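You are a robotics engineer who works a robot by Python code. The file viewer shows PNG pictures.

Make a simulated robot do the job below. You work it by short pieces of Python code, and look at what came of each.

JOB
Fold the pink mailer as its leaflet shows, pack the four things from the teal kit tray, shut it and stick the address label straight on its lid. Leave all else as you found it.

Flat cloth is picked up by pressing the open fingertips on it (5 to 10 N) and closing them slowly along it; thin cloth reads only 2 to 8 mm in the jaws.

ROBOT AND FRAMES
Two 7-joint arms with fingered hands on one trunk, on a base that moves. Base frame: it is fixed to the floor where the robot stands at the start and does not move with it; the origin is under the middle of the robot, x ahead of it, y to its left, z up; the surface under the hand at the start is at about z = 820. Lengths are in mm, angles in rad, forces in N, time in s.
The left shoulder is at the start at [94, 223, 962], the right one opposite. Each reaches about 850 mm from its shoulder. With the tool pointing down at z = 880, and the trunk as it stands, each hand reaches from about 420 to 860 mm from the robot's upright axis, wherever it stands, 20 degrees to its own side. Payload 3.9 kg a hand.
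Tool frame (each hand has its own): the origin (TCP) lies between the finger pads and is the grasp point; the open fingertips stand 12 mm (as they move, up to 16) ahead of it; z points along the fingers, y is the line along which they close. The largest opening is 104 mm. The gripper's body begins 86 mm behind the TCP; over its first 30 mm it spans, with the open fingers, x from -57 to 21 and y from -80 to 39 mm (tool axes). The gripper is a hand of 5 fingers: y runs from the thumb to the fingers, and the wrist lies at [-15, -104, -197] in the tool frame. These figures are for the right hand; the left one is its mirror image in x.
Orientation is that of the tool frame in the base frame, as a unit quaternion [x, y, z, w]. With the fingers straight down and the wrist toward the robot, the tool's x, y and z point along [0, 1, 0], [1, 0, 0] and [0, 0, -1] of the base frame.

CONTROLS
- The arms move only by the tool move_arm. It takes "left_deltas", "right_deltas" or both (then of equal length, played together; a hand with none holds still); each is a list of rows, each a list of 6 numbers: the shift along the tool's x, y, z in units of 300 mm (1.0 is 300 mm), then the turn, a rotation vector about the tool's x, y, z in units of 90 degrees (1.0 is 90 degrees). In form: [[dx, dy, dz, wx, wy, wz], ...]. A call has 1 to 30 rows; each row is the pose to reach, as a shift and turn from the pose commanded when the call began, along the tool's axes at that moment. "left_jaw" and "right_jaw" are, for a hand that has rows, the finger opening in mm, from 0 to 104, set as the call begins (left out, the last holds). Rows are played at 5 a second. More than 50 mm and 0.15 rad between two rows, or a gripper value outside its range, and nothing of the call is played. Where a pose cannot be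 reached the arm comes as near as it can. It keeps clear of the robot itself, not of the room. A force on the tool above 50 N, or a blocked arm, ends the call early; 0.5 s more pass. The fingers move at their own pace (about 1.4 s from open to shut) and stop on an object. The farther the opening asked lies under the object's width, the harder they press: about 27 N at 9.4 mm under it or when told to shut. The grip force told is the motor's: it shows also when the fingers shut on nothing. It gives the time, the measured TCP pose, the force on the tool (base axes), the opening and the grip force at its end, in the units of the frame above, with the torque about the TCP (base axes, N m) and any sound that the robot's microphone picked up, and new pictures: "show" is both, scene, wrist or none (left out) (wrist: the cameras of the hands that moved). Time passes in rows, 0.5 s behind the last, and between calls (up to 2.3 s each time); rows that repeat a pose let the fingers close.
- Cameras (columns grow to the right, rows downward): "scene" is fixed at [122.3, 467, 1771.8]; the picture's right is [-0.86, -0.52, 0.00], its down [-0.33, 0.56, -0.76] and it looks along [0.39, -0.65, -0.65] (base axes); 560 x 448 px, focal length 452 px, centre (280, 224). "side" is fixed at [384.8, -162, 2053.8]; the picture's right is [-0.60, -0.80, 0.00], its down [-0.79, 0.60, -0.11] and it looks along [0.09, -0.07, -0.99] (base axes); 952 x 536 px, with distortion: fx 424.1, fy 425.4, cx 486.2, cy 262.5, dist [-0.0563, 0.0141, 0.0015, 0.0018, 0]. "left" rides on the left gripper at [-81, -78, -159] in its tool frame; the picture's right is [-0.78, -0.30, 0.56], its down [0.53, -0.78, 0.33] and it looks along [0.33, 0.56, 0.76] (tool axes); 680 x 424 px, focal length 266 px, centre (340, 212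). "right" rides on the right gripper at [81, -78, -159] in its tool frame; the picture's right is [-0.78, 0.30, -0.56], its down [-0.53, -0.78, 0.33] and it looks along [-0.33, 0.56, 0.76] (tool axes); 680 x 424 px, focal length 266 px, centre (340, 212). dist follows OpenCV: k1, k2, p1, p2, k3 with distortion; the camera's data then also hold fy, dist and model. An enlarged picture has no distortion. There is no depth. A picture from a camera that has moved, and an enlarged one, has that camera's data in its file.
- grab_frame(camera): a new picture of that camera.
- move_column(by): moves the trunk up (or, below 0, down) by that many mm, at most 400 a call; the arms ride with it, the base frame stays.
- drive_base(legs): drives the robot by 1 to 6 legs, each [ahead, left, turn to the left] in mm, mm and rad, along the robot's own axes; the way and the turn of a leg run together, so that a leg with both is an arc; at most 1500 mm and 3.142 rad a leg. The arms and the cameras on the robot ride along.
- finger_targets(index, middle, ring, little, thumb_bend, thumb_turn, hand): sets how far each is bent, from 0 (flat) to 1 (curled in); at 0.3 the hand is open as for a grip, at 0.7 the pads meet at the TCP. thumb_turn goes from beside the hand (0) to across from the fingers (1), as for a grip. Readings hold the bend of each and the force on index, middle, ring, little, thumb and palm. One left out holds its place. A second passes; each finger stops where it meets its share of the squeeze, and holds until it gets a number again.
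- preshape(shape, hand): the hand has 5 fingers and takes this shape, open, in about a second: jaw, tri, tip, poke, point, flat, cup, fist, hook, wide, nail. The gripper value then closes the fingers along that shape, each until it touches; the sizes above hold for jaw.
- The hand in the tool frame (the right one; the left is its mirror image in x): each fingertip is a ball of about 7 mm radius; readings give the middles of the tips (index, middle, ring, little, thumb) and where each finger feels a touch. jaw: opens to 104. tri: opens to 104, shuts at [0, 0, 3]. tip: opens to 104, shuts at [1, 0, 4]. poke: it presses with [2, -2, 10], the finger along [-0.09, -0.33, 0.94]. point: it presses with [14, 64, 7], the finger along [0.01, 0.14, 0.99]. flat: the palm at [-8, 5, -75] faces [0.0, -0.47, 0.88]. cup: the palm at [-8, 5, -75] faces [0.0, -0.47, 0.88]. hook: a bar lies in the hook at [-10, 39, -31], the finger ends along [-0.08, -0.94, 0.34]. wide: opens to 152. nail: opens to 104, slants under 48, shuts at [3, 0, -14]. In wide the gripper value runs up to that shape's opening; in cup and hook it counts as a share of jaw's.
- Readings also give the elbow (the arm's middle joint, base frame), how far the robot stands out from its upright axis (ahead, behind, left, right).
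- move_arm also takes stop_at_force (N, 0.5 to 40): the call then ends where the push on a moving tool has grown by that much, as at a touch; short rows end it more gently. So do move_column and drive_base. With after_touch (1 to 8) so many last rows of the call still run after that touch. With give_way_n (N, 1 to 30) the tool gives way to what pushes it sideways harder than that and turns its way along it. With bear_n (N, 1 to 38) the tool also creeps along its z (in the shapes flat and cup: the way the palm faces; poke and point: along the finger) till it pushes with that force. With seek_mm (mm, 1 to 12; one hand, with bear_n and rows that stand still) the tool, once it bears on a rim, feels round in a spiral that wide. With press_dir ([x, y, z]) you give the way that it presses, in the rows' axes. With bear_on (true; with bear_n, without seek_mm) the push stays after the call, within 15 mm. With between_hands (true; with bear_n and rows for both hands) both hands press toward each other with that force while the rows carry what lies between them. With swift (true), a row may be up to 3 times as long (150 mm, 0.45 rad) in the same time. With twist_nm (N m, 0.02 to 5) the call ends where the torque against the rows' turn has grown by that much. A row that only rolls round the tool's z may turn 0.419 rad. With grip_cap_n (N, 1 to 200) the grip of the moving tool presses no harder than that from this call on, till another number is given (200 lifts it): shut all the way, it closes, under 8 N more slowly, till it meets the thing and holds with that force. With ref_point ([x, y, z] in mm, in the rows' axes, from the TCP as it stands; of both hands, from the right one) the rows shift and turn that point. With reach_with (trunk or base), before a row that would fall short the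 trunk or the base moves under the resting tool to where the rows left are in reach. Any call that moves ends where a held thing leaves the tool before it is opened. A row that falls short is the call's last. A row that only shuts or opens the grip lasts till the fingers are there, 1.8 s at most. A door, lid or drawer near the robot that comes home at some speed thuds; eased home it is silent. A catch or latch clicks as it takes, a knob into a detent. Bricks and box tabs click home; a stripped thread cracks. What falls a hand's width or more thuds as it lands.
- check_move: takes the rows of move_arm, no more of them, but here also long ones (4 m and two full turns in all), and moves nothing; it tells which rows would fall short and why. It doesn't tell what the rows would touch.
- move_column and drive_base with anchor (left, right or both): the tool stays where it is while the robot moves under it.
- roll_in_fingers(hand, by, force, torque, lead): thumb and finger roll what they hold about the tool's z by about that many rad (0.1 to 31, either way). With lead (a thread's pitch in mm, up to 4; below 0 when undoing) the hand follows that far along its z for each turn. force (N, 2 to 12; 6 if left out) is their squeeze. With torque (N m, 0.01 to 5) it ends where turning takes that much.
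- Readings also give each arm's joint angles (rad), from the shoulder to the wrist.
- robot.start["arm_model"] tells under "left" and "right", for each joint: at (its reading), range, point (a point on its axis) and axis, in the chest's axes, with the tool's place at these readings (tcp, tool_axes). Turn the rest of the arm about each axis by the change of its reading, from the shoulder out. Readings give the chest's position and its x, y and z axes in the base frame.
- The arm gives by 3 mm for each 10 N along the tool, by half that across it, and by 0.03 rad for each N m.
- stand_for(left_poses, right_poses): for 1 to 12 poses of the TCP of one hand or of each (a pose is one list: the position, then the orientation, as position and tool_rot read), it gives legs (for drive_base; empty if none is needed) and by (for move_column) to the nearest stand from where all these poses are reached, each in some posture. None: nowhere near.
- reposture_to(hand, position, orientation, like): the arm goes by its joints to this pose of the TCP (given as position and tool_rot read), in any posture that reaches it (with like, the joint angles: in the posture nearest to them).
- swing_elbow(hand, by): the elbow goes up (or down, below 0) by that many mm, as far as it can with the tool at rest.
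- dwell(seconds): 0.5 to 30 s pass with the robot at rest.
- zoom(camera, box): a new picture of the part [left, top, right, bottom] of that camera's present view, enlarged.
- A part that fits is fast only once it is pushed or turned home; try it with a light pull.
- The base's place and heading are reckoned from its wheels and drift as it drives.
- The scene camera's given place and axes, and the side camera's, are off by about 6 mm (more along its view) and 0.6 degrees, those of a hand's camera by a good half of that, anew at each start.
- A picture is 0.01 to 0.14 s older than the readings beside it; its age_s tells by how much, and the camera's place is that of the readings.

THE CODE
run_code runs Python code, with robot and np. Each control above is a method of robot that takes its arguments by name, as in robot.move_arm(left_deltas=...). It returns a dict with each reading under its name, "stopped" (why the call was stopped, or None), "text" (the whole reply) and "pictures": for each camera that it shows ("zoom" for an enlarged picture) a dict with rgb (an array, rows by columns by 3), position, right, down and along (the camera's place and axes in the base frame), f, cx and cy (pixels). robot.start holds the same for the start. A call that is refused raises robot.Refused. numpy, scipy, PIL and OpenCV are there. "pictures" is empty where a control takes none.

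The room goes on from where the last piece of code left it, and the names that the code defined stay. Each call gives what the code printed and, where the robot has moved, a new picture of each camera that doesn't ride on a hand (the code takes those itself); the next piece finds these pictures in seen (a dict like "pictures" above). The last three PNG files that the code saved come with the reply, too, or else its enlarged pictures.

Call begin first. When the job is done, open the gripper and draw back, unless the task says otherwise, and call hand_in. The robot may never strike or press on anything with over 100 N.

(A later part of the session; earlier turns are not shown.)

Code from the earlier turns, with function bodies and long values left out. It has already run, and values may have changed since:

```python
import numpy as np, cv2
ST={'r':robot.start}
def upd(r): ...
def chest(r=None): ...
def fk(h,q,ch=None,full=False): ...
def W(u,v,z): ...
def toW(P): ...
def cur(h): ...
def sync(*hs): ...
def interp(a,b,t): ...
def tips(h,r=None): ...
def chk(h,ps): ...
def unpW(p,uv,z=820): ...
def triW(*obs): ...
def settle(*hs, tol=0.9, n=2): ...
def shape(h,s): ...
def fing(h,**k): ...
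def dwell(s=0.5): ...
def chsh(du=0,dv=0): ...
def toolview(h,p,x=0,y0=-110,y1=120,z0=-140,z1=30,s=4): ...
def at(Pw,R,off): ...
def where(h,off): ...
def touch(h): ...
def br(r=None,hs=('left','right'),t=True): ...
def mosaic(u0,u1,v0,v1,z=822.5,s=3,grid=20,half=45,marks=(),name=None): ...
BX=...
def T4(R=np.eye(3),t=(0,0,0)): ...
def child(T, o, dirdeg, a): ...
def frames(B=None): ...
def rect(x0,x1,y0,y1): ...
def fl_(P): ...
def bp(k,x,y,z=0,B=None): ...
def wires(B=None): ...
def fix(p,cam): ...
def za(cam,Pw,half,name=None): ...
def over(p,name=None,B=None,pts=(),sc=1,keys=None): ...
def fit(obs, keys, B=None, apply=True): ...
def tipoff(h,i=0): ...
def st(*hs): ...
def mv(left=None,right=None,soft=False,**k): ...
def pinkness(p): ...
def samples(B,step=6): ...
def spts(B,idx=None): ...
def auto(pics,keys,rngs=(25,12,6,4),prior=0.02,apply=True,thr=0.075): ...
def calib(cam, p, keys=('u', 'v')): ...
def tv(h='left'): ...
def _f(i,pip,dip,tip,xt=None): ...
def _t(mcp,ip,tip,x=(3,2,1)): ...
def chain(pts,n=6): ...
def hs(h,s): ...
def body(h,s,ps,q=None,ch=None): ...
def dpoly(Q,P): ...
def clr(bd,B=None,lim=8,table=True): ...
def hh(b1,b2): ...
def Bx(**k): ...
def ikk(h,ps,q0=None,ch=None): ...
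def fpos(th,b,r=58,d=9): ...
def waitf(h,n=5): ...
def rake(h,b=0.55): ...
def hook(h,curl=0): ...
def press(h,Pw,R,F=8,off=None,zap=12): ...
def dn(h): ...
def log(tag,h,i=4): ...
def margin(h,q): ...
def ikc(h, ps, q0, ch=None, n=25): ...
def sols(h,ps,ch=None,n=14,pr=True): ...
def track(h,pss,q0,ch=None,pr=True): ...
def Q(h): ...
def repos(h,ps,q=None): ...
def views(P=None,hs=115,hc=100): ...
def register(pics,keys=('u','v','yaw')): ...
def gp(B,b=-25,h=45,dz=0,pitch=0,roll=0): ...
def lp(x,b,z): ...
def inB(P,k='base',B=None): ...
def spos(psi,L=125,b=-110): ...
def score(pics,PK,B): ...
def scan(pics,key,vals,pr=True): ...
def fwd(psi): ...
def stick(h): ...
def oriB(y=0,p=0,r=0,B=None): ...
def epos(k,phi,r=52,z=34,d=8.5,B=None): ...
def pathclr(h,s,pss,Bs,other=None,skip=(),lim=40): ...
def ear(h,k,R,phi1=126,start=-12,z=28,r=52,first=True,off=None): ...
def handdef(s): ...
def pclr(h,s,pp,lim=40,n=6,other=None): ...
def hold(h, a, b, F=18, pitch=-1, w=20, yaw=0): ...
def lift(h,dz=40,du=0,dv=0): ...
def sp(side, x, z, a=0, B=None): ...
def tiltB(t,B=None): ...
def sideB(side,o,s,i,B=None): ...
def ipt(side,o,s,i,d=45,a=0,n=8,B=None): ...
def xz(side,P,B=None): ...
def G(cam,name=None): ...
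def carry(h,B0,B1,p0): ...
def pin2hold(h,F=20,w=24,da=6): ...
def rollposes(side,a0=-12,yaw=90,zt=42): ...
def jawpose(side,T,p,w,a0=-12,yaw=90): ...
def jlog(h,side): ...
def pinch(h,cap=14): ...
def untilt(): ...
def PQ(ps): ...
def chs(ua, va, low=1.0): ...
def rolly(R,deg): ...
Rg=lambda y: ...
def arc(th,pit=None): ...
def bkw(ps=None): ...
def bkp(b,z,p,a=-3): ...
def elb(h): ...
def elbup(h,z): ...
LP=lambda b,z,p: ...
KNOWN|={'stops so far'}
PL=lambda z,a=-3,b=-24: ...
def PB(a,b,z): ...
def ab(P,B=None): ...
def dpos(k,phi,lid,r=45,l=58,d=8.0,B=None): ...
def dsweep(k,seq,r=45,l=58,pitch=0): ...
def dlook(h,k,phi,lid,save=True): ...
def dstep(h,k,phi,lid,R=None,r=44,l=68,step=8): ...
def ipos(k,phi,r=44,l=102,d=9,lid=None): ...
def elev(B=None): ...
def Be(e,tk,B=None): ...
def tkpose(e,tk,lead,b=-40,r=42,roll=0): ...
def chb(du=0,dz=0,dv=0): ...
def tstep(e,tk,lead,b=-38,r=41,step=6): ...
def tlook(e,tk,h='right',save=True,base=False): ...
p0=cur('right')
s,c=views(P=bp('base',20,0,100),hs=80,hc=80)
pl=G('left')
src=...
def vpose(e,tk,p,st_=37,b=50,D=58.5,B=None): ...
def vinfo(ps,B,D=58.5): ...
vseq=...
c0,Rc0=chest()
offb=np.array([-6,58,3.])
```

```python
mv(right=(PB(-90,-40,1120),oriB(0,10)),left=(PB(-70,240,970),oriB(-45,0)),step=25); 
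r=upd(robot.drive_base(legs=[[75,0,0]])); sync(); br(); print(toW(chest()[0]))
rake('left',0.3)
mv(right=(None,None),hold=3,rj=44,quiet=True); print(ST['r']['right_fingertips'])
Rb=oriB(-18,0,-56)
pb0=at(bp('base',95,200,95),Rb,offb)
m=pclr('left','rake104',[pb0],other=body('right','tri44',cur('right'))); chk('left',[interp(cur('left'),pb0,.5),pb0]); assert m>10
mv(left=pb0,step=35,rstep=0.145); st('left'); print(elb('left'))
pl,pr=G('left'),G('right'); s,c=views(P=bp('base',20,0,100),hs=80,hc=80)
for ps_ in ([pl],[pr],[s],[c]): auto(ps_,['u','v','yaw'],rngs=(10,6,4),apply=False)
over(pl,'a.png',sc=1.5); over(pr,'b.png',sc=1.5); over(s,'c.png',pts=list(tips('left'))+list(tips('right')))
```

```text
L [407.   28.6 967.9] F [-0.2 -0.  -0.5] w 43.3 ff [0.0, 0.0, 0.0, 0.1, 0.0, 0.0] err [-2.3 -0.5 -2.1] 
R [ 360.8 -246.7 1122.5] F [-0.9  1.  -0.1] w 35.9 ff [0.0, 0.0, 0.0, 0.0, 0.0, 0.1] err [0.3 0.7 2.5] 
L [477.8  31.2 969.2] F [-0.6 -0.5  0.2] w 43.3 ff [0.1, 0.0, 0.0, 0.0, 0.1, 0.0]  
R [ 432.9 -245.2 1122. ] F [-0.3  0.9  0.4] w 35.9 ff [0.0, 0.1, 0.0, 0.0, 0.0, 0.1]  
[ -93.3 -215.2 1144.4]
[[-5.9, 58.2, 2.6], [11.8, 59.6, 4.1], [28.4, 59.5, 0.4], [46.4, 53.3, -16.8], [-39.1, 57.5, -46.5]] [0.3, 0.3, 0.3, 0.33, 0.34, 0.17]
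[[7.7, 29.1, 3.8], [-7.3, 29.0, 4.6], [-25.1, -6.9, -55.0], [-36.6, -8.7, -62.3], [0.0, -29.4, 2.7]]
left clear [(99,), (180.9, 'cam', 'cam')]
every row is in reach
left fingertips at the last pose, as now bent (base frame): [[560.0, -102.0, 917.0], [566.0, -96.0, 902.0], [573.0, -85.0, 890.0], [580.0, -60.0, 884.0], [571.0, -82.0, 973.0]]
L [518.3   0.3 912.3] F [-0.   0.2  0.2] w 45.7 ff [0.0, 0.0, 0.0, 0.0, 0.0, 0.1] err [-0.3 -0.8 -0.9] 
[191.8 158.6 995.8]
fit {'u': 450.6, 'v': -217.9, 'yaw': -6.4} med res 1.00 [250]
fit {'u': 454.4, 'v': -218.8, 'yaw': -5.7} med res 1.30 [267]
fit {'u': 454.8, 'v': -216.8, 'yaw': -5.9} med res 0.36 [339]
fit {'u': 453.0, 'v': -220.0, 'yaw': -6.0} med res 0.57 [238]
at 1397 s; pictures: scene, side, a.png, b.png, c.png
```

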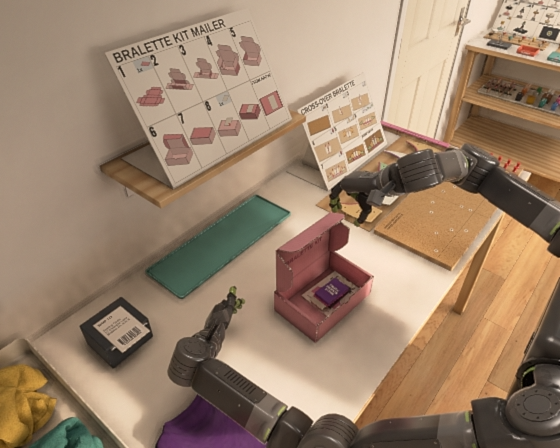

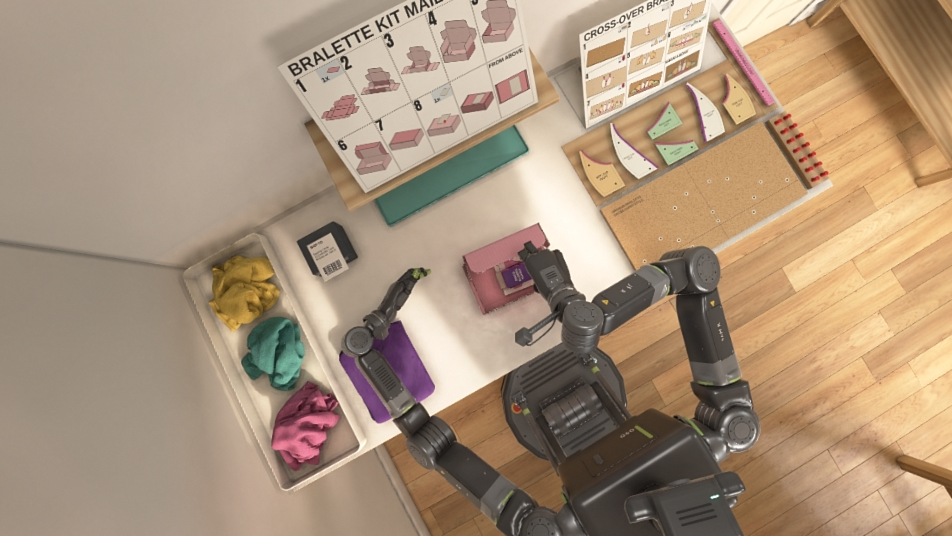

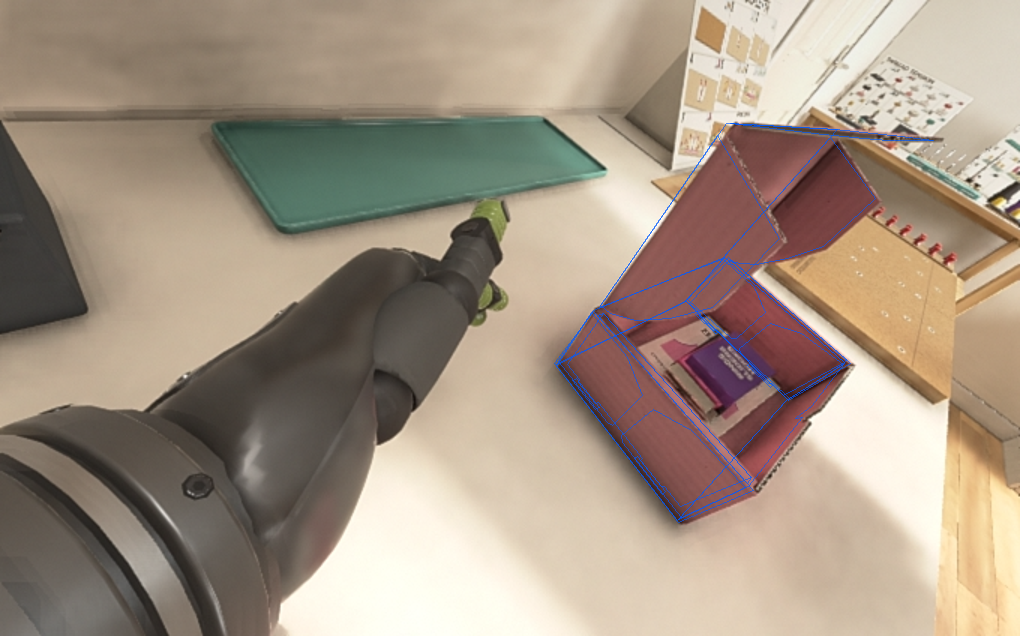

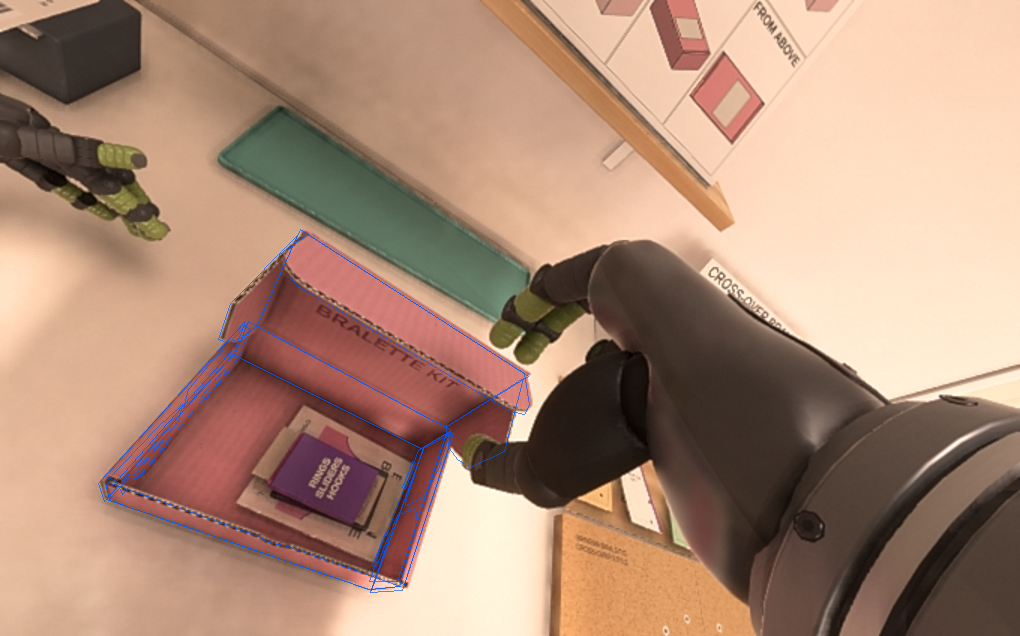

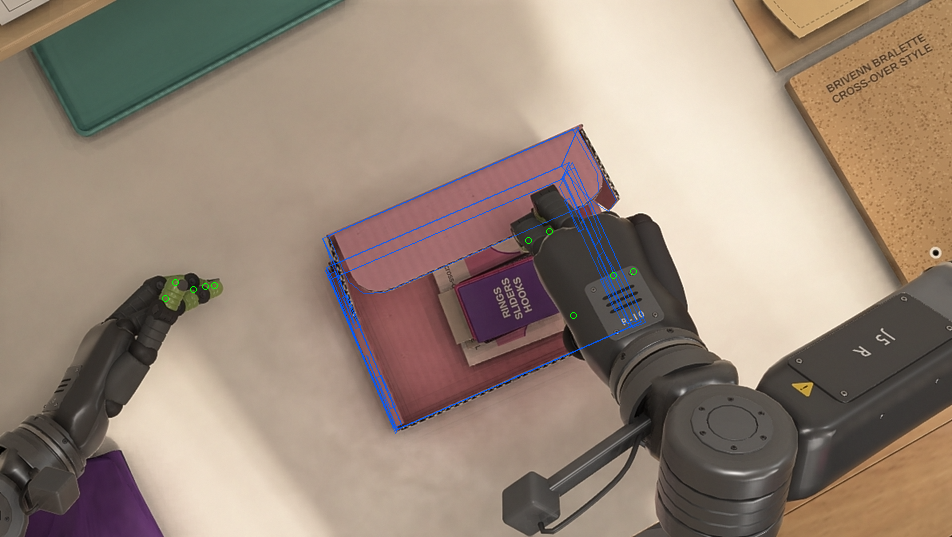

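```python
BX.update(u=453.6,v=-217.5)
src='''
def vstep(e,tk,p,step=6,st_=37,b=50,hold=1):
    ps,B=vpose(e,tk,p,st_=st_,b=b); mv(right=ps,step=step,rstep=0.08,hold=hold,quiet=True)
    r_=ST['r']; print((e,tk,p),'F',toW(r_['right_force']),'ff',r_['right_finger forces'],'w',r_['right_width'],'| L',toW(r_['left_force']),r_['left_finger forces'],'elb',elb('right'))
    for l in r_['text'].split('\\n'):
        k=l.split(':')[0]
        if k not in KNOWN and l.strip() and not k.startswith('stopped in'): print('  >>',l[:300])
def vlook(e,tk,save=True,keys=('lid','tk','u','v','yaw')):
    BX.update(Be(e,tk)); s,c=views(P=bp('base',0,0,90),hs=75,hc=70); pl=G('left'); pr=G('right')
    auto([s,c,pl,pr],list(keys),rngs=(12,7,5,4)); print('   e',round(elev(),1),'tk',round(BX['tk'],1),'tip',ab(bp('tk',62,0,0)))
    F=frames()['tk']; F2=frames()['lid']; print('   thumb in tk',((tips('right')[4]-F[:3,3])@F[:3,:3]),'fingers in lid',((tips('right')[:2]-F2[:3,3])@F2[:3,:3]).round(1).tolist())
    if save: over(c,'a.png'); over(pl,'b.png',sc=1.5); over(pr,'c.png',sc=1.5)
    return s,c,pl,pr
'''
open('h25.py','a').write(src); exec(src)
ps,B=vpose(elev(),BX['tk'],-12)
pa=[(ps[0]+[0,0,45],ps[1]),(ps[0]+[0,0,8],ps[1])]
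m=pclr('right','tri44',pa,other=body('left','rake104',cur('left'))); chk('right',pa); assert m>3
mv(right=pa[0],step=25); st('right'); mv(right=pa[1],step=10); st('right')
vstep(91,73,-12,step=3); vstep(88,81,-14,step=4); vstep(82,86,-16)
s,c,pl,pr=vlook(82,84)
```

```text
right clear [(38.2, 'tk', 'T'), (186.0, 'I', 'T'), (7.2, 'tk', 'T'), (168.0, 'I', 'T')]
every row is in reach
right fingertips at the last pose, as now bent (base frame): [[539.0, -243.0, 1046.0], [535.0, -259.0, 1046.0], [509.0, -270.0, 1111.0], [506.0, -282.0, 1119.0], [481.0, -238.0, 1059.0]]
R [ 539.  -176.  1093.1] F [-0.6 -0.5  0.1] w 42.9 ff [0.0, 0.0, 0.1, 0.1, 0.0, 0.0] err [ 1.9 -0.1 -0.2] 
R [ 536.9 -177.  1056.9] F [ 0.2 -0.1 -0.6] w 42.9 ff [0.1, 0.1, 0.0, 0.1, 0.0, 0.0] err [-0.2 -1.1  0.6] 
(91, 73, -12) F [-0.2  0.7  2.2] ff [0.0, 0.0, 0.1, 0.0, 1.6, 0.1] w 44.5 | L [ 0.   0.5 -0.1] [0.0, 0.1, 0.0, 0.0, 0.0, 0.1] elb [ 269.3 -406.  1200. ]
(88, 81, -14) F [-0.1 -0.6  1.7] ff [0.0, 0.0, 0.1, 0.0, 1.6, 0.0] w 41.1 | L [-0.5 -0.3 -0.2] [0.0, 0.0, 0.1, 0.1, 0.0, 0.0] elb [ 270.6 -410.6 1200.7]
(82, 86, -16) F [0.9 1.2 2.3] ff [0.1, 0.1, 0.0, 0.0, 1.8, 0.1] w 44.3 | L [-0.   0.1 -0.3] [0.0, 0.1, 0.0, 0.1, 0.0, 0.1] elb [ 273.8 -418.4 1192.3]
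fit {'lid': 12.6, 'tk': 78.0, 'u': 454.5, 'v': -217.3, 'yaw': -5.0} med res 1.05 [331, 266, 198, 171]
   e 79.9 tk 78.0 tip [-11.8   0.  207.8]
   thumb in tk [34.7 49.9 -6.1] fingers in lid [[125.3, 55.9, -20.6], [124.8, 40.9, -19.9]]
at 1407 s; pictures: scene, side, a.png, b.png, c.png
```

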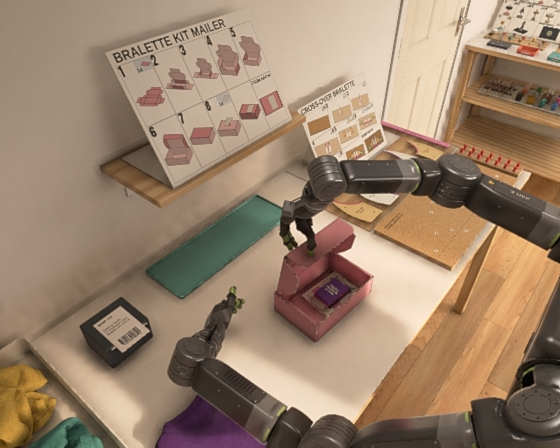

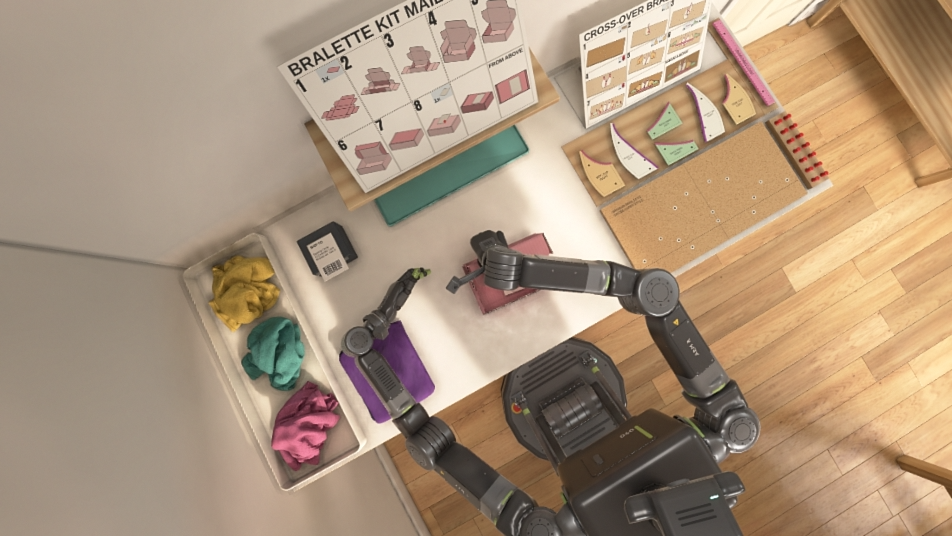

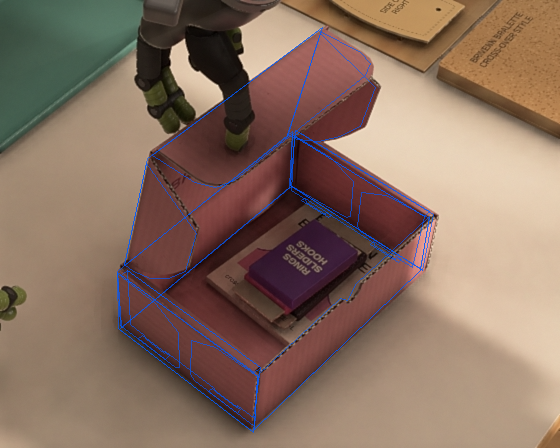

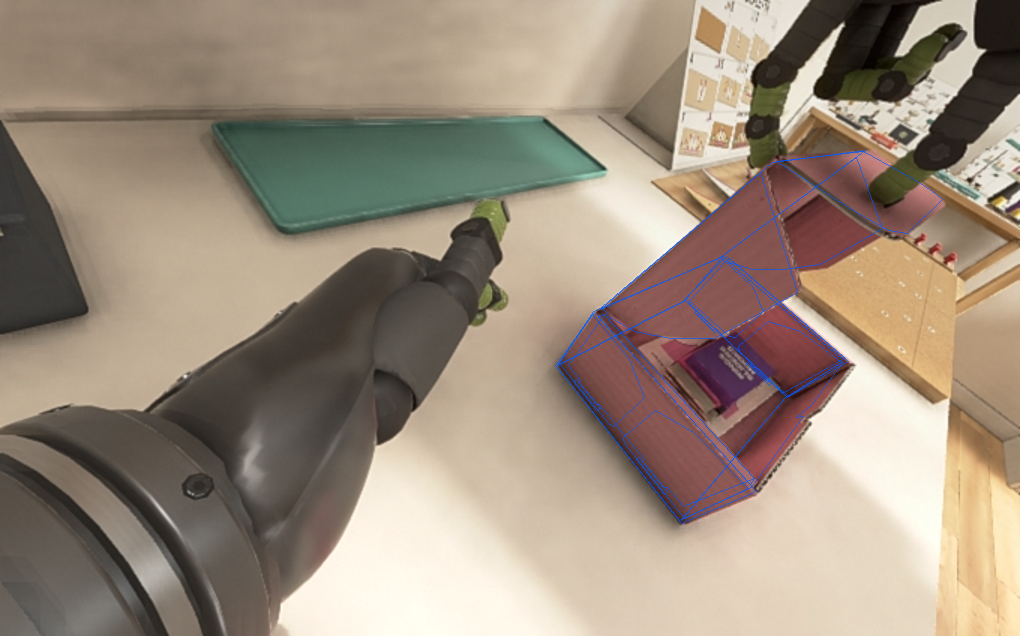

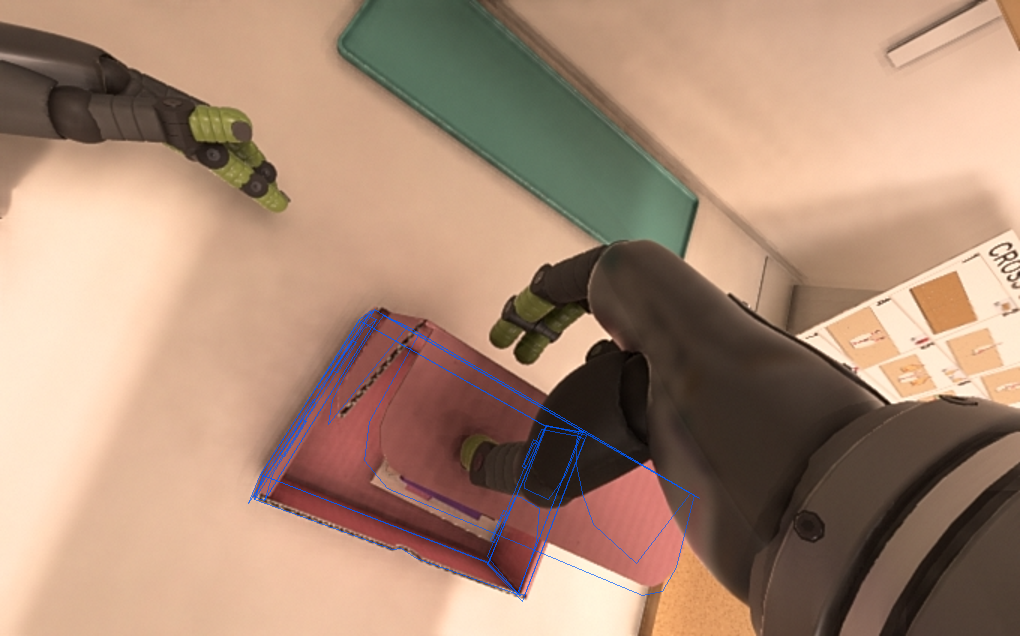

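```python
BX.update(u=453.6,v=-217.5,yaw=-5.9)
vstep(75,88,-16); vstep(68,87,-16)
s,c,pl,pr=vlook(68,82,save=False,keys=('lid','tk'))
vstep(60,85,-10)
s,c,pl,pr=vlook(60,82,keys=('lid','tk')); over(s,'a.png')
```

```text
(75, 88, -16) F [-0.4 -0.2  1.9] ff [0.0, 0.0, 0.1, 0.0, 2.1, 0.0] w 44.0 | L [-0.4  0.1 -0.9] [0.1, 0.1, 0.1, 0.0, 0.0, 0.0] elb [ 274.5 -430.8 1186.2]
(68, 87, -16) F [ 0.4 -1.   2.4] ff [0.0, 0.0, 0.1, 0.0, 2.3, 0.0] w 42.8 | L [0.2 0.2 0. ] [0.1, 0.0, 0.1, 0.0, 0.0, 0.0] elb [ 274.3 -440.7 1182.4]
fit {'lid': 26.4, 'tk': 74.5} med res 1.25 [253, 225, 266, 161]
   e 66.1 tk 74.5 tip [-43.2  -0.  186.9]
   thumb in tk [34.8 51.  -4.4] fingers in lid [[115.1, 58.1, -12.7], [114.7, 43.1, -12.1]]
(60, 85, -10) F [ 0.6 -0.   2.6] ff [0.5, 0.4, 0.0, 0.0, 1.7, 0.0] w 45.0 | L [ 0.5  0.5 -0.3] [0.0, 0.0, 0.0, 0.1, 0.1, 0.0] elb [ 272.1 -452.1 1179.2]
fit {'lid': 32.6, 'tk': 83.6} med res 1.46 [161, 168, 47, 166]
   e 59.8 tk 83.6 tip [-52.2  -0.  164. ]
   thumb in tk [37.6 51.7 -9.7] fingers in lid [[115.1, 59.2, -8.8], [114.6, 41.9, -9.1]]
at 1411 s; pictures: scene, side, b.png, c.png, a.png
```

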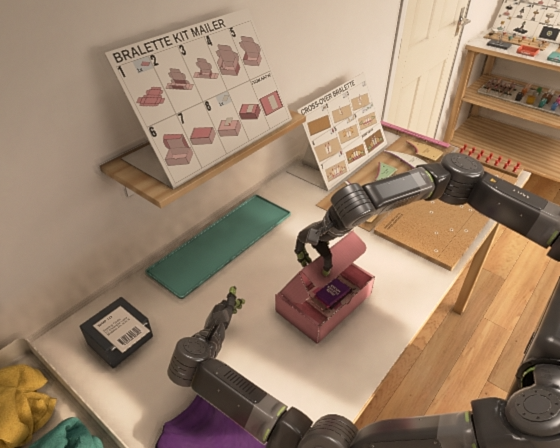

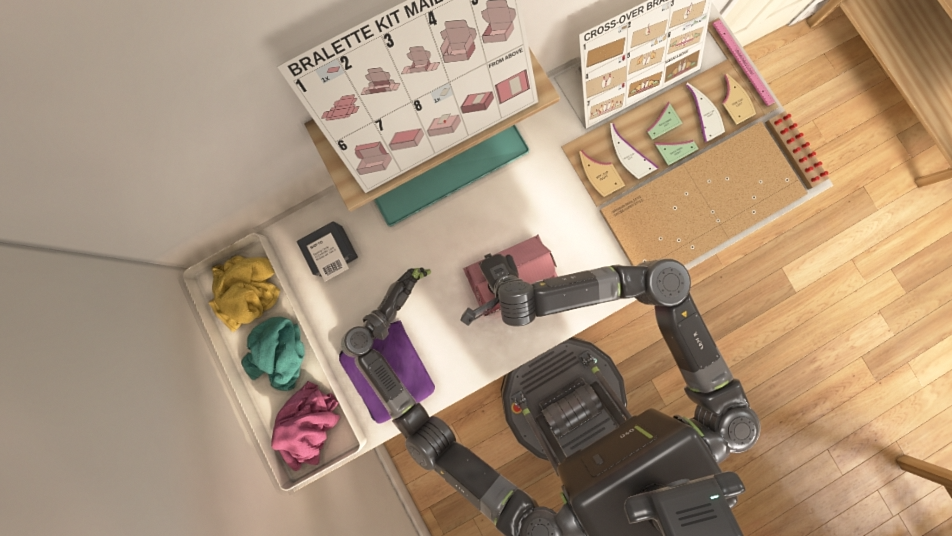

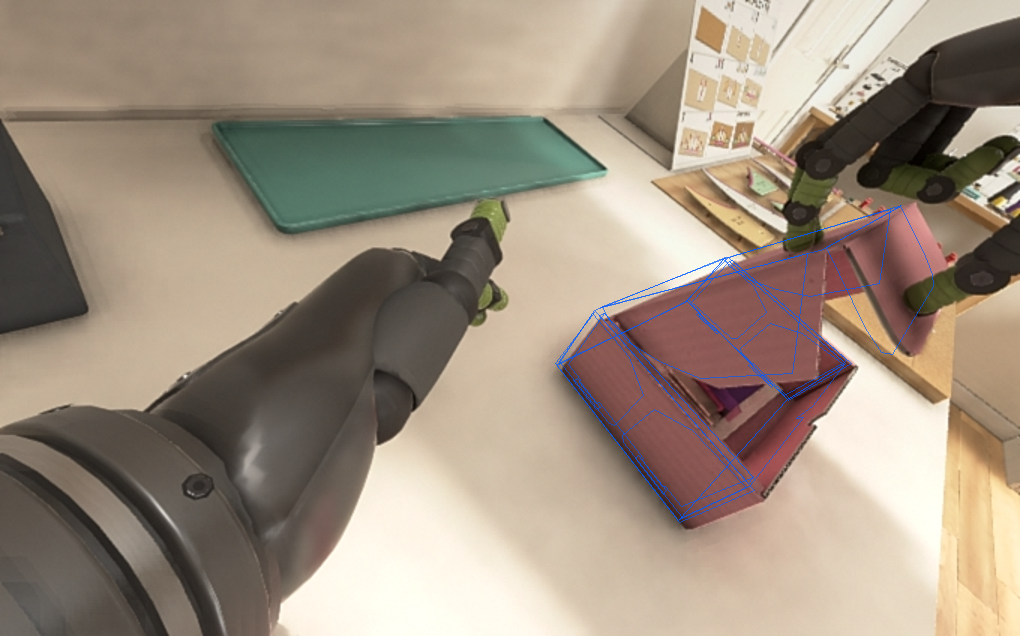

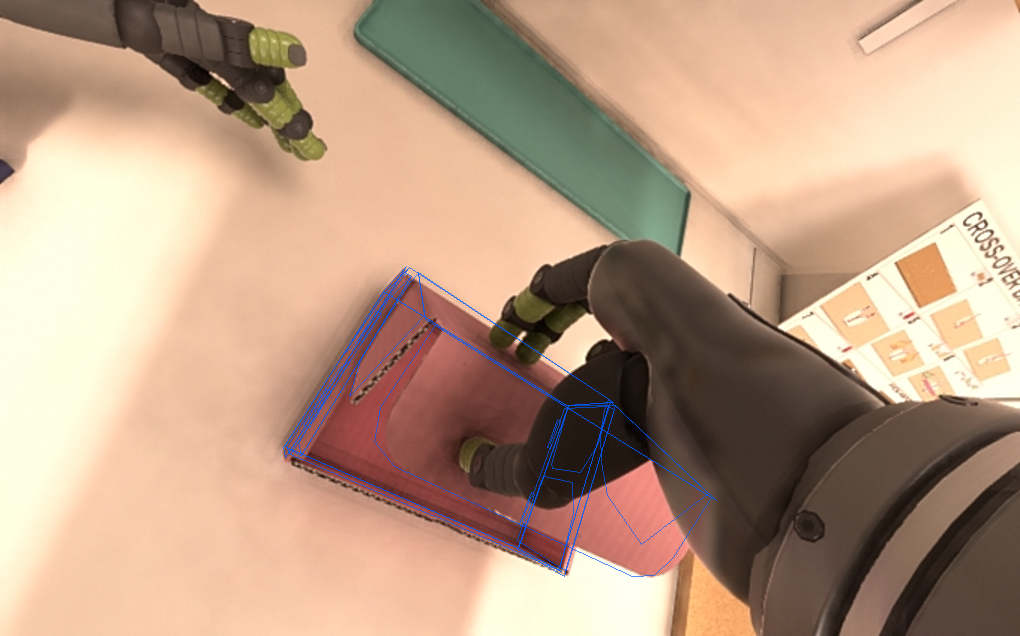

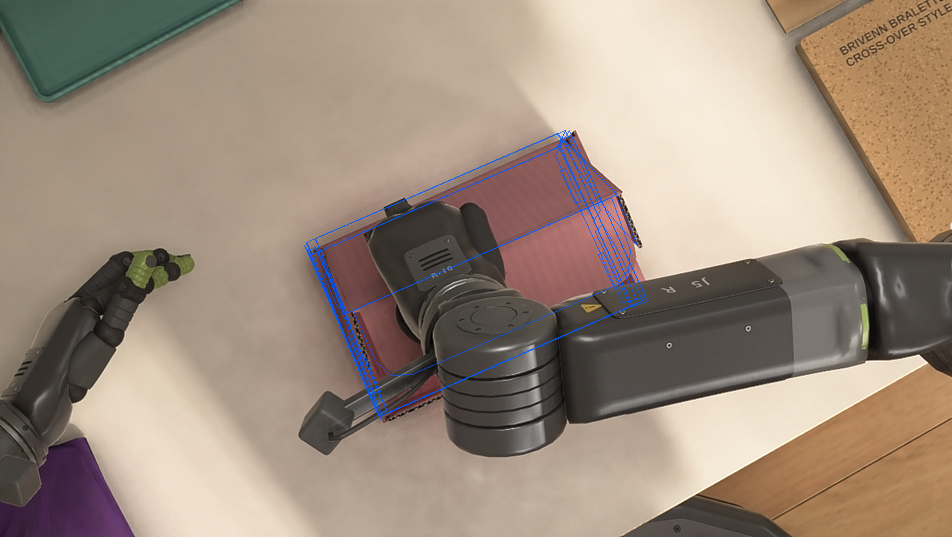

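```python
BX.update(u=449,b=90,lid=31,tk=76,dl=89,dr=89)
auto([s,c,pl],['u','v','yaw','b','lid','tk'],rngs=(10,7,5,4)); print(elev())
over(pl,'b.png',sc=1.5); over(c,'c.png')
z=za('side',bp('base',40,-100,80),25); over(z,'a.png')
F=frames()['tk']; F2=frames()['lid']; print('   thumb in tk',((tips('right')[4]-F[:3,3])@F[:3,:3]),'fingers in lid',((tips('right')[:2]-F2[:3,3])@F2[:3,:3]).round(1).tolist())
```

```text
fit {'u': 447.5, 'v': -216.7, 'yaw': -6.1, 'b': 90.6, 'lid': 26.2, 'tk': 82.0} med res 1.18 [255, 196, 257]
63.23928491218219
   thumb in tk [37.4 51.5 -1.9] fingers in lid [[111.0, 59.2, -10.5], [110.5, 41.9, -10.8]]
at 1411 s; pictures: b.png, c.png, a.png
```

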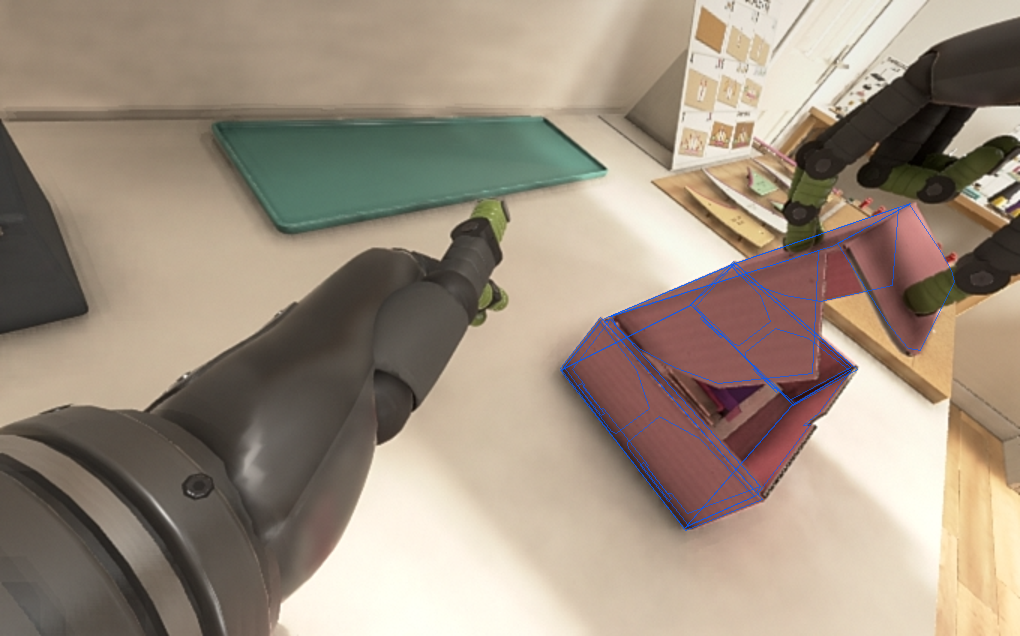

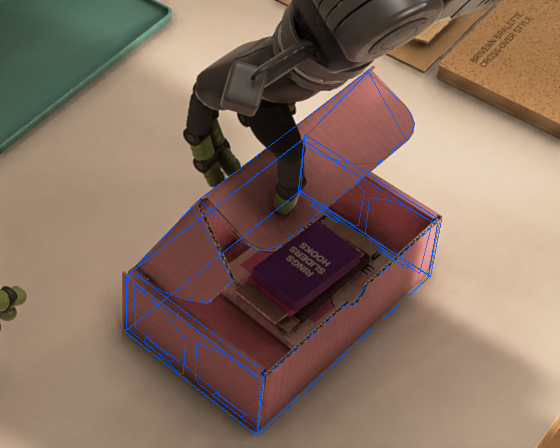

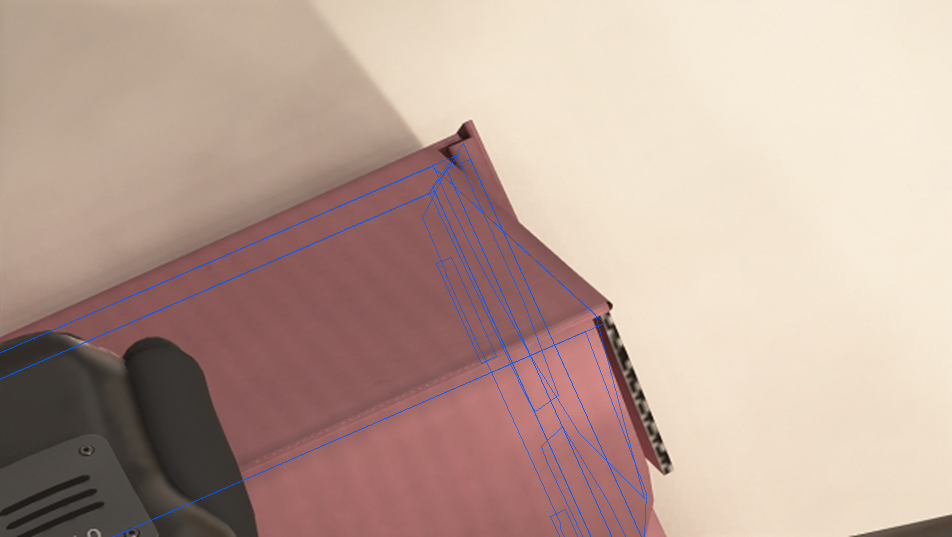

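```python
LOFF=np.array([3.6,0.5,0])
def GL():
    p=G('left'); p['position']=p['position']+W(*LOFF); return p
src='''
def vlook(e,tk,save=True,keys=('lid','tk','u','v','yaw')):
    BX.update(Be(e,tk)); s,c=views(P=bp('base',0,0,90),hs=70,hc=65); pl=GL(); pr=G('right')
    auto([s,c,pl],list(keys),rngs=(10,7,5,4),prior=0.1); print('   e',round(elev(),1),'tk',round(BX['tk'],1),'tip',ab(bp('tk',62,0,0)))
    F=frames()['tk']; F2=frames()['lid']; print('   thumb in tk',((tips('right')[4]-F[:3,3])@F[:3,:3]),'fingers in lid',((tips('right')[:2]-F2[:3,3])@F2[:3,:3]).round(1).tolist())
    if save: over(s,'a.png'); over(pl,'b.png',sc=1.5); over(c,'c.png')
    return s,c,pl,pr
'''
open('h25.py','a').write(src); exec(src)
BX.update(u=450.5,b=89.5)
s,c,pl,pr=vlook(61,78,save=False)
vstep(53,84,-4); vstep(46,84,3)
s,c,pl,pr=vlook(46,80)
```

```text
fit {'lid': 28.2, 'tk': 83.3, 'u': 449.4, 'v': -217.2, 'yaw': -5.5} med res 0.67 [279, 188, 256]
   e 62.3 tk 83.3 tip [-50.4  -0.  169.9]
   thumb in tk [37.6 52.  -4.5] fingers in lid [[112.0, 59.1, -10.0], [111.6, 41.8, -10.1]]
(53, 84, -4) F [ 1.5 -0.5  2.1] ff [0.7, 1.9, 0.0, 0.0, 1.4, 0.1] w 44.5 | L [-0.7 -0.1  0.2] [0.1, 0.0, 0.0, 0.0, 0.0, 0.0] elb [ 272.9 -464.3 1179.7]
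(46, 84, 3) F [0.3 0.5 2.6] ff [0.2, 0.8, 0.0, 0.0, 1.9, 0.1] w 41.8 | L [-0.4  0.2  0.2] [0.1, 0.0, 0.0, 0.1, 0.0, 0.0] elb [ 274.8 -466.6 1175.2]
fit {'lid': 44.6, 'tk': 76.8, 'u': 448.4, 'v': -216.3, 'yaw': -5.4} med res 0.67 [309, 124, 284]
   e 45.9 tk 76.8 tip [-77.9   0.  137. ]
   thumb in tk [38.1 50.8 -5.1] fingers in lid [[114.5, 58.8, -8.5], [114.7, 41.1, -7.7]]
at 1413 s; pictures: scene, side, a.png, b.png, c.png
```

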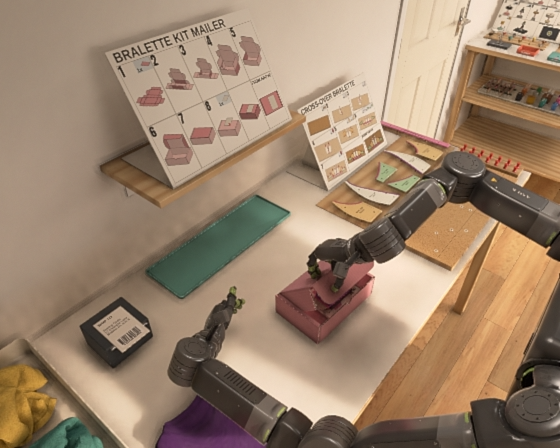

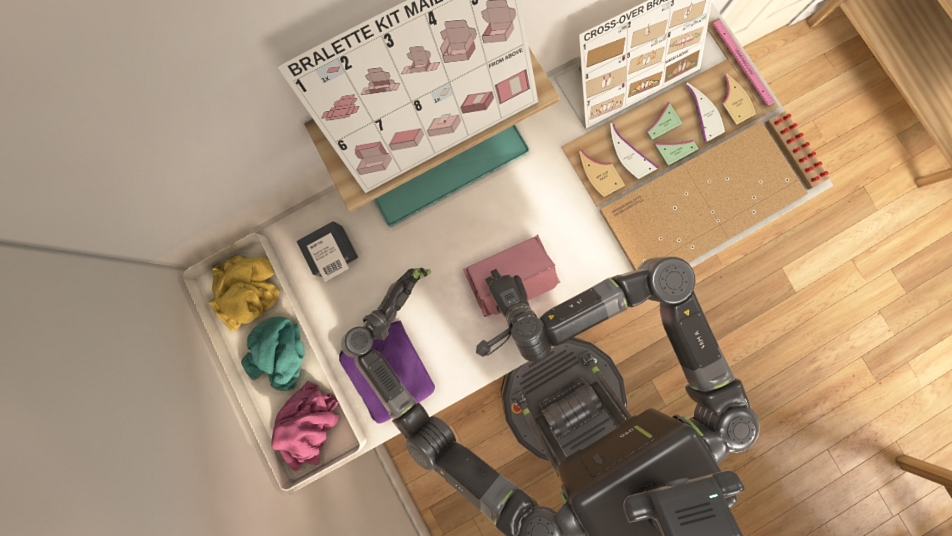

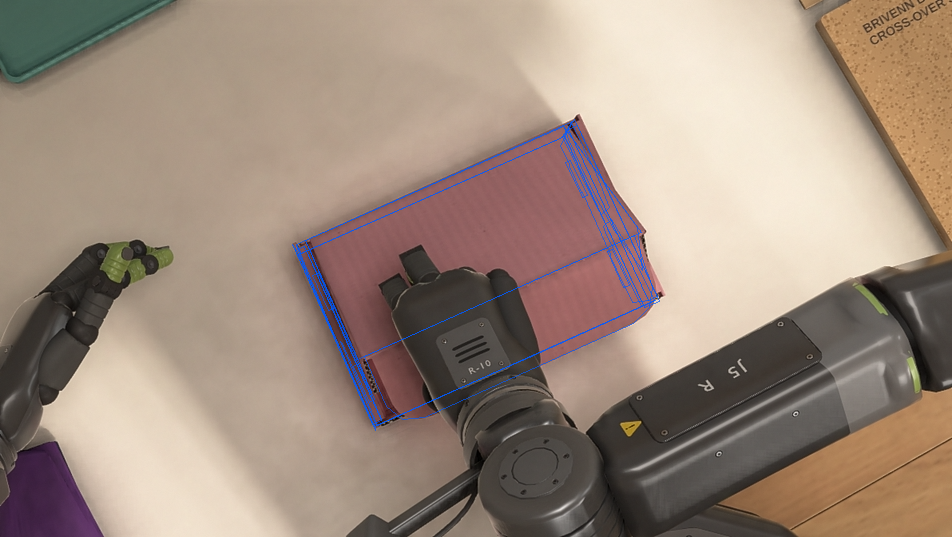

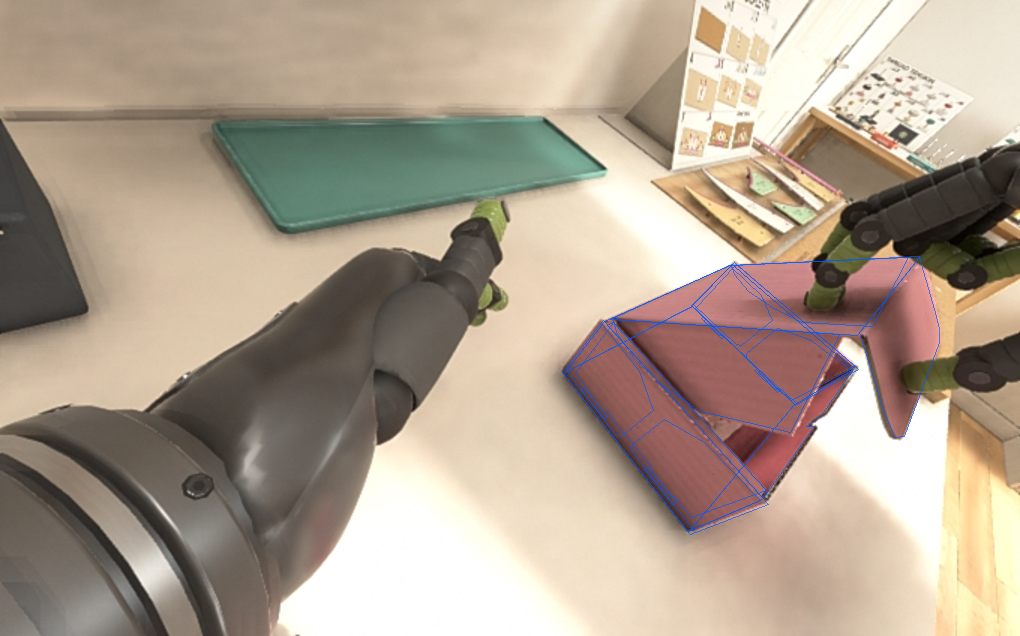

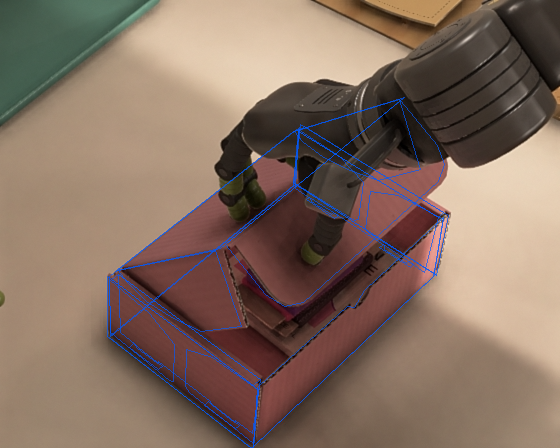

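```python
vstep(40,84,9)
offb=tipoff('left',0)
pb1=at(bp('base',95,130,62),Rb,offb); pb2=at(bp('base',92,56,56),Rb,offb)
BX.update(Be(40,77))
m=pclr('left','rake104',[pb1,pb2],other=body('right','tri44',cur('right'))); assert m>3
mv(left=[pb1,pb2],step=18); st('left'); print(elb('left'),ab(tips('left')))
LOFF=np.zeros(3)
s,c,pl,pr=vlook(40,77,keys=('lid','tk')); over(s,'a.png',pts=tips('left'))
```

```text
(40, 84, 9) F [-0.   0.9  2.5] ff [0.3, 0.9, 0.0, 0.0, 1.4, 0.0] w 44.3 | L [0.5 0.3 1. ] [0.0, 0.0, 0.0, 0.0, 0.0, 0.1] elb [ 276.8 -468.8 1171.9]
left clear [(19.9, 'lo', 'I'), (121.0, 'T', 'I'), (11.7, 'b', 'I'), (71.8, 'T', 'I')]
L [ 493.  -141.7  874.3] F [ 0.3 -0.5 -0.5] w 45.7 ff [0.1, 0.1, 0.0, 0.1, 0.0, 0.1] err [-1.3 -1.1  0.2] 
[173.8 122.3 936.4] [[ 91.1  54.9  56.5]
 [ 95.2  62.7  41. ]
 [ 99.   74.4  29.3]
 [103.2 100.   23.7]
 [ 97.4  76.1 111.5]]
fit {'lid': 49.2, 'tk': 76.5} med res 0.55 [252, 52, 134]
   e 41.3 tk 76.5 tip [-83.2   0.  124.7]
   thumb in tk [40.5 52.4 -3.5] fingers in lid [[114.1, 60.5, -6.0], [113.7, 42.8, -6.6]]
at 1417 s; pictures: scene, side, b.png, c.png, a.png
```

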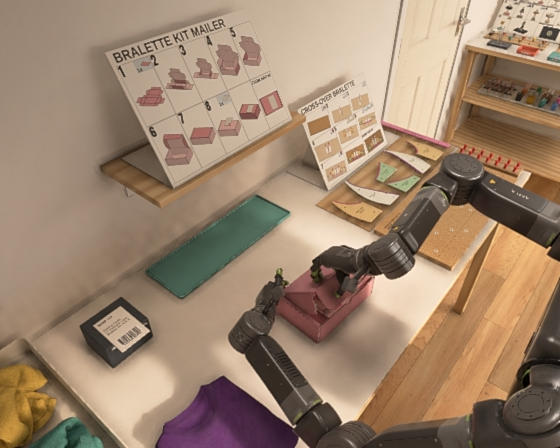

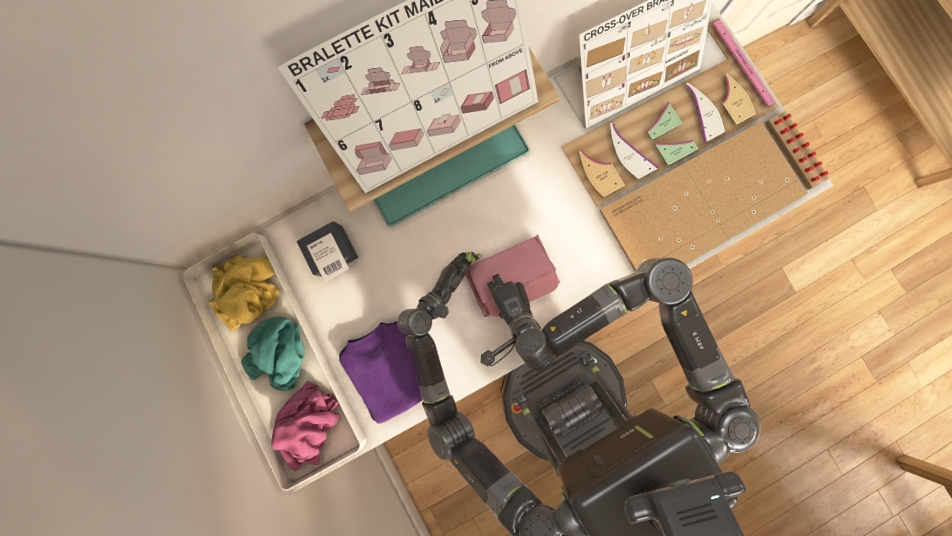

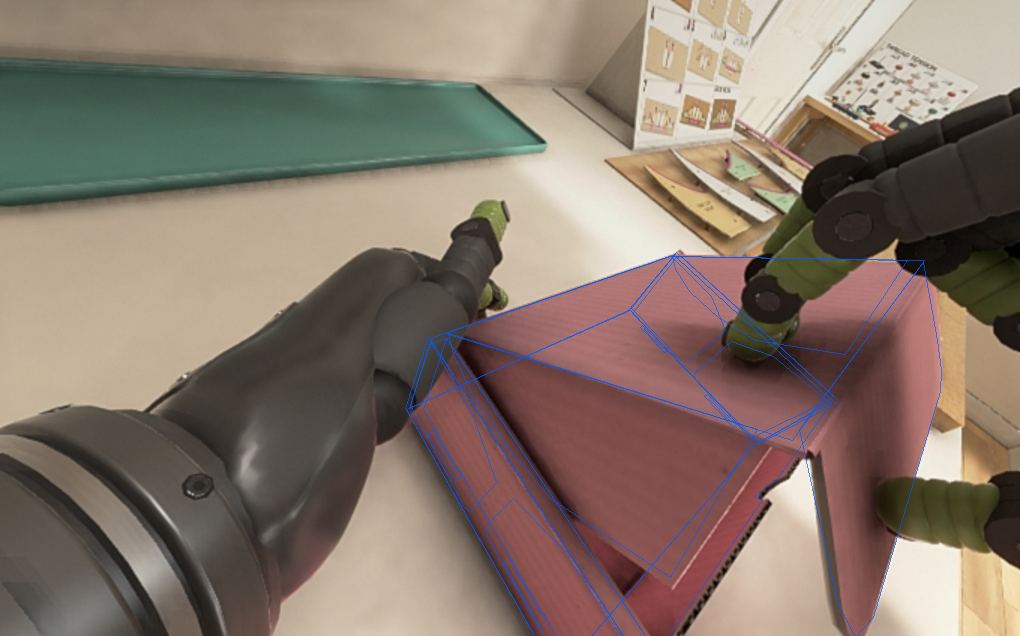

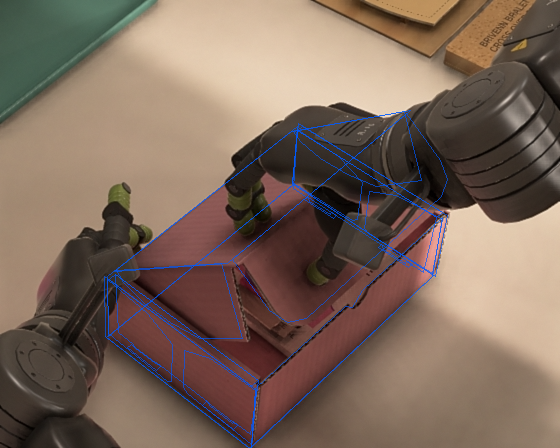

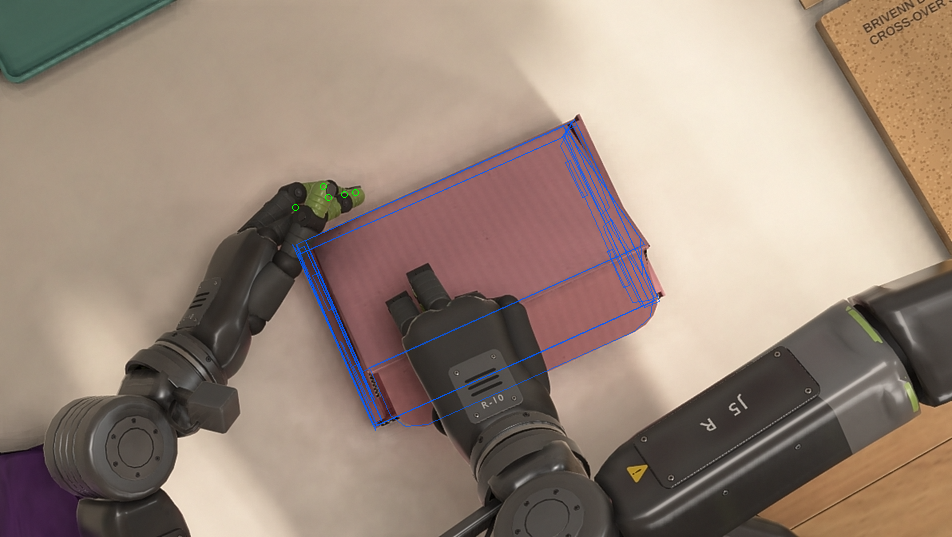

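```python
elbup('left',985); print(elb('left'))
fing('left',middle=0.325,ring=0.345); print(ab(tips('left')))
pb3=at(bp('base',80.5,52,55),Rb,offb)
mv(left=pb3,step=5); print(ab(tips('left')),elb('left'))
src=open('h25.py').read().replace("bp('tk',st_,b,-8.5,B)","bp('tk',st_,b,-TOFF,B)"); TOFF=5.0; open('h25.py','w').write(src); exec(src)
BX.update(Be(41,77))
vstep(39,83,11,st_=39); vstep(37,91,14,st_=38.5)
s,c,pl,pr=vlook(37,89,keys=('lid','tk','u'))
```

```text
elbow [182.9 165.7 989.1] [ 1.   0.6 -1.   1.1  2.  -0.9 -0. ]
[182.9 165.7 989.1]
[[ 92.   54.6  56.5]
 [ 94.1  63.1  41.9]
 [ 94.5  75.9  30.1]
 [104.1  99.7  23.7]
 [ 98.3  75.8 111.5]]
L [ 482.8 -143.2  873.5] F [ 3.1  0.  -0.5] w 45.1 ff [2.7, 0.3, 0.0, 0.0, 0.1, 0.0] err [0.3 0.4 0.4]  touch I:[ -7.1  47.5 -14.8]@[ 529.6 -154.7  887.7]
[[ 82.2  52.2  55.9]
 [ 83.   61.1  40.9]
 [ 83.3  73.9  29.1]
 [ 92.9  97.7  22.8]
 [ 87.1  73.7 110.5]] [176.1 175.9 985.2]
(39, 83, 11) F [-2.1  0.1  2.1] ff [0.0, 0.0, 0.1, 0.1, 3.3, 0.0] w 45.1 | L [2.7 0.6 0.6] [4.0, 0.0, 0.1, 0.0, 0.0, 0.0] elb [ 274.2 -466.1 1165. ]
(37, 91, 14) F [-2.8  0.9  2.1] ff [0.2, 0.3, 0.0, 0.0, 3.5, 0.0] w 43.5 | L [ 4.  -1.2  1.2] [4.0, 0.0, 0.0, 0.1, 0.1, 0.0] elb [ 276.4 -462.4 1164.2]
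fit {'lid': 53.7, 'tk': 88.6, 'u': 446.8} med res 0.59 [244, 84, 125]
   e 36.8 tk 88.6 tip [-77.7   0.  103.5]
   thumb in tk [37.2 51.8 -4. ] fingers in lid [[106.1, 59.8, -7.3], [106.0, 42.0, -8.1]]
at 1422 s; pictures: scene, side, a.png, b.png, c.png
```

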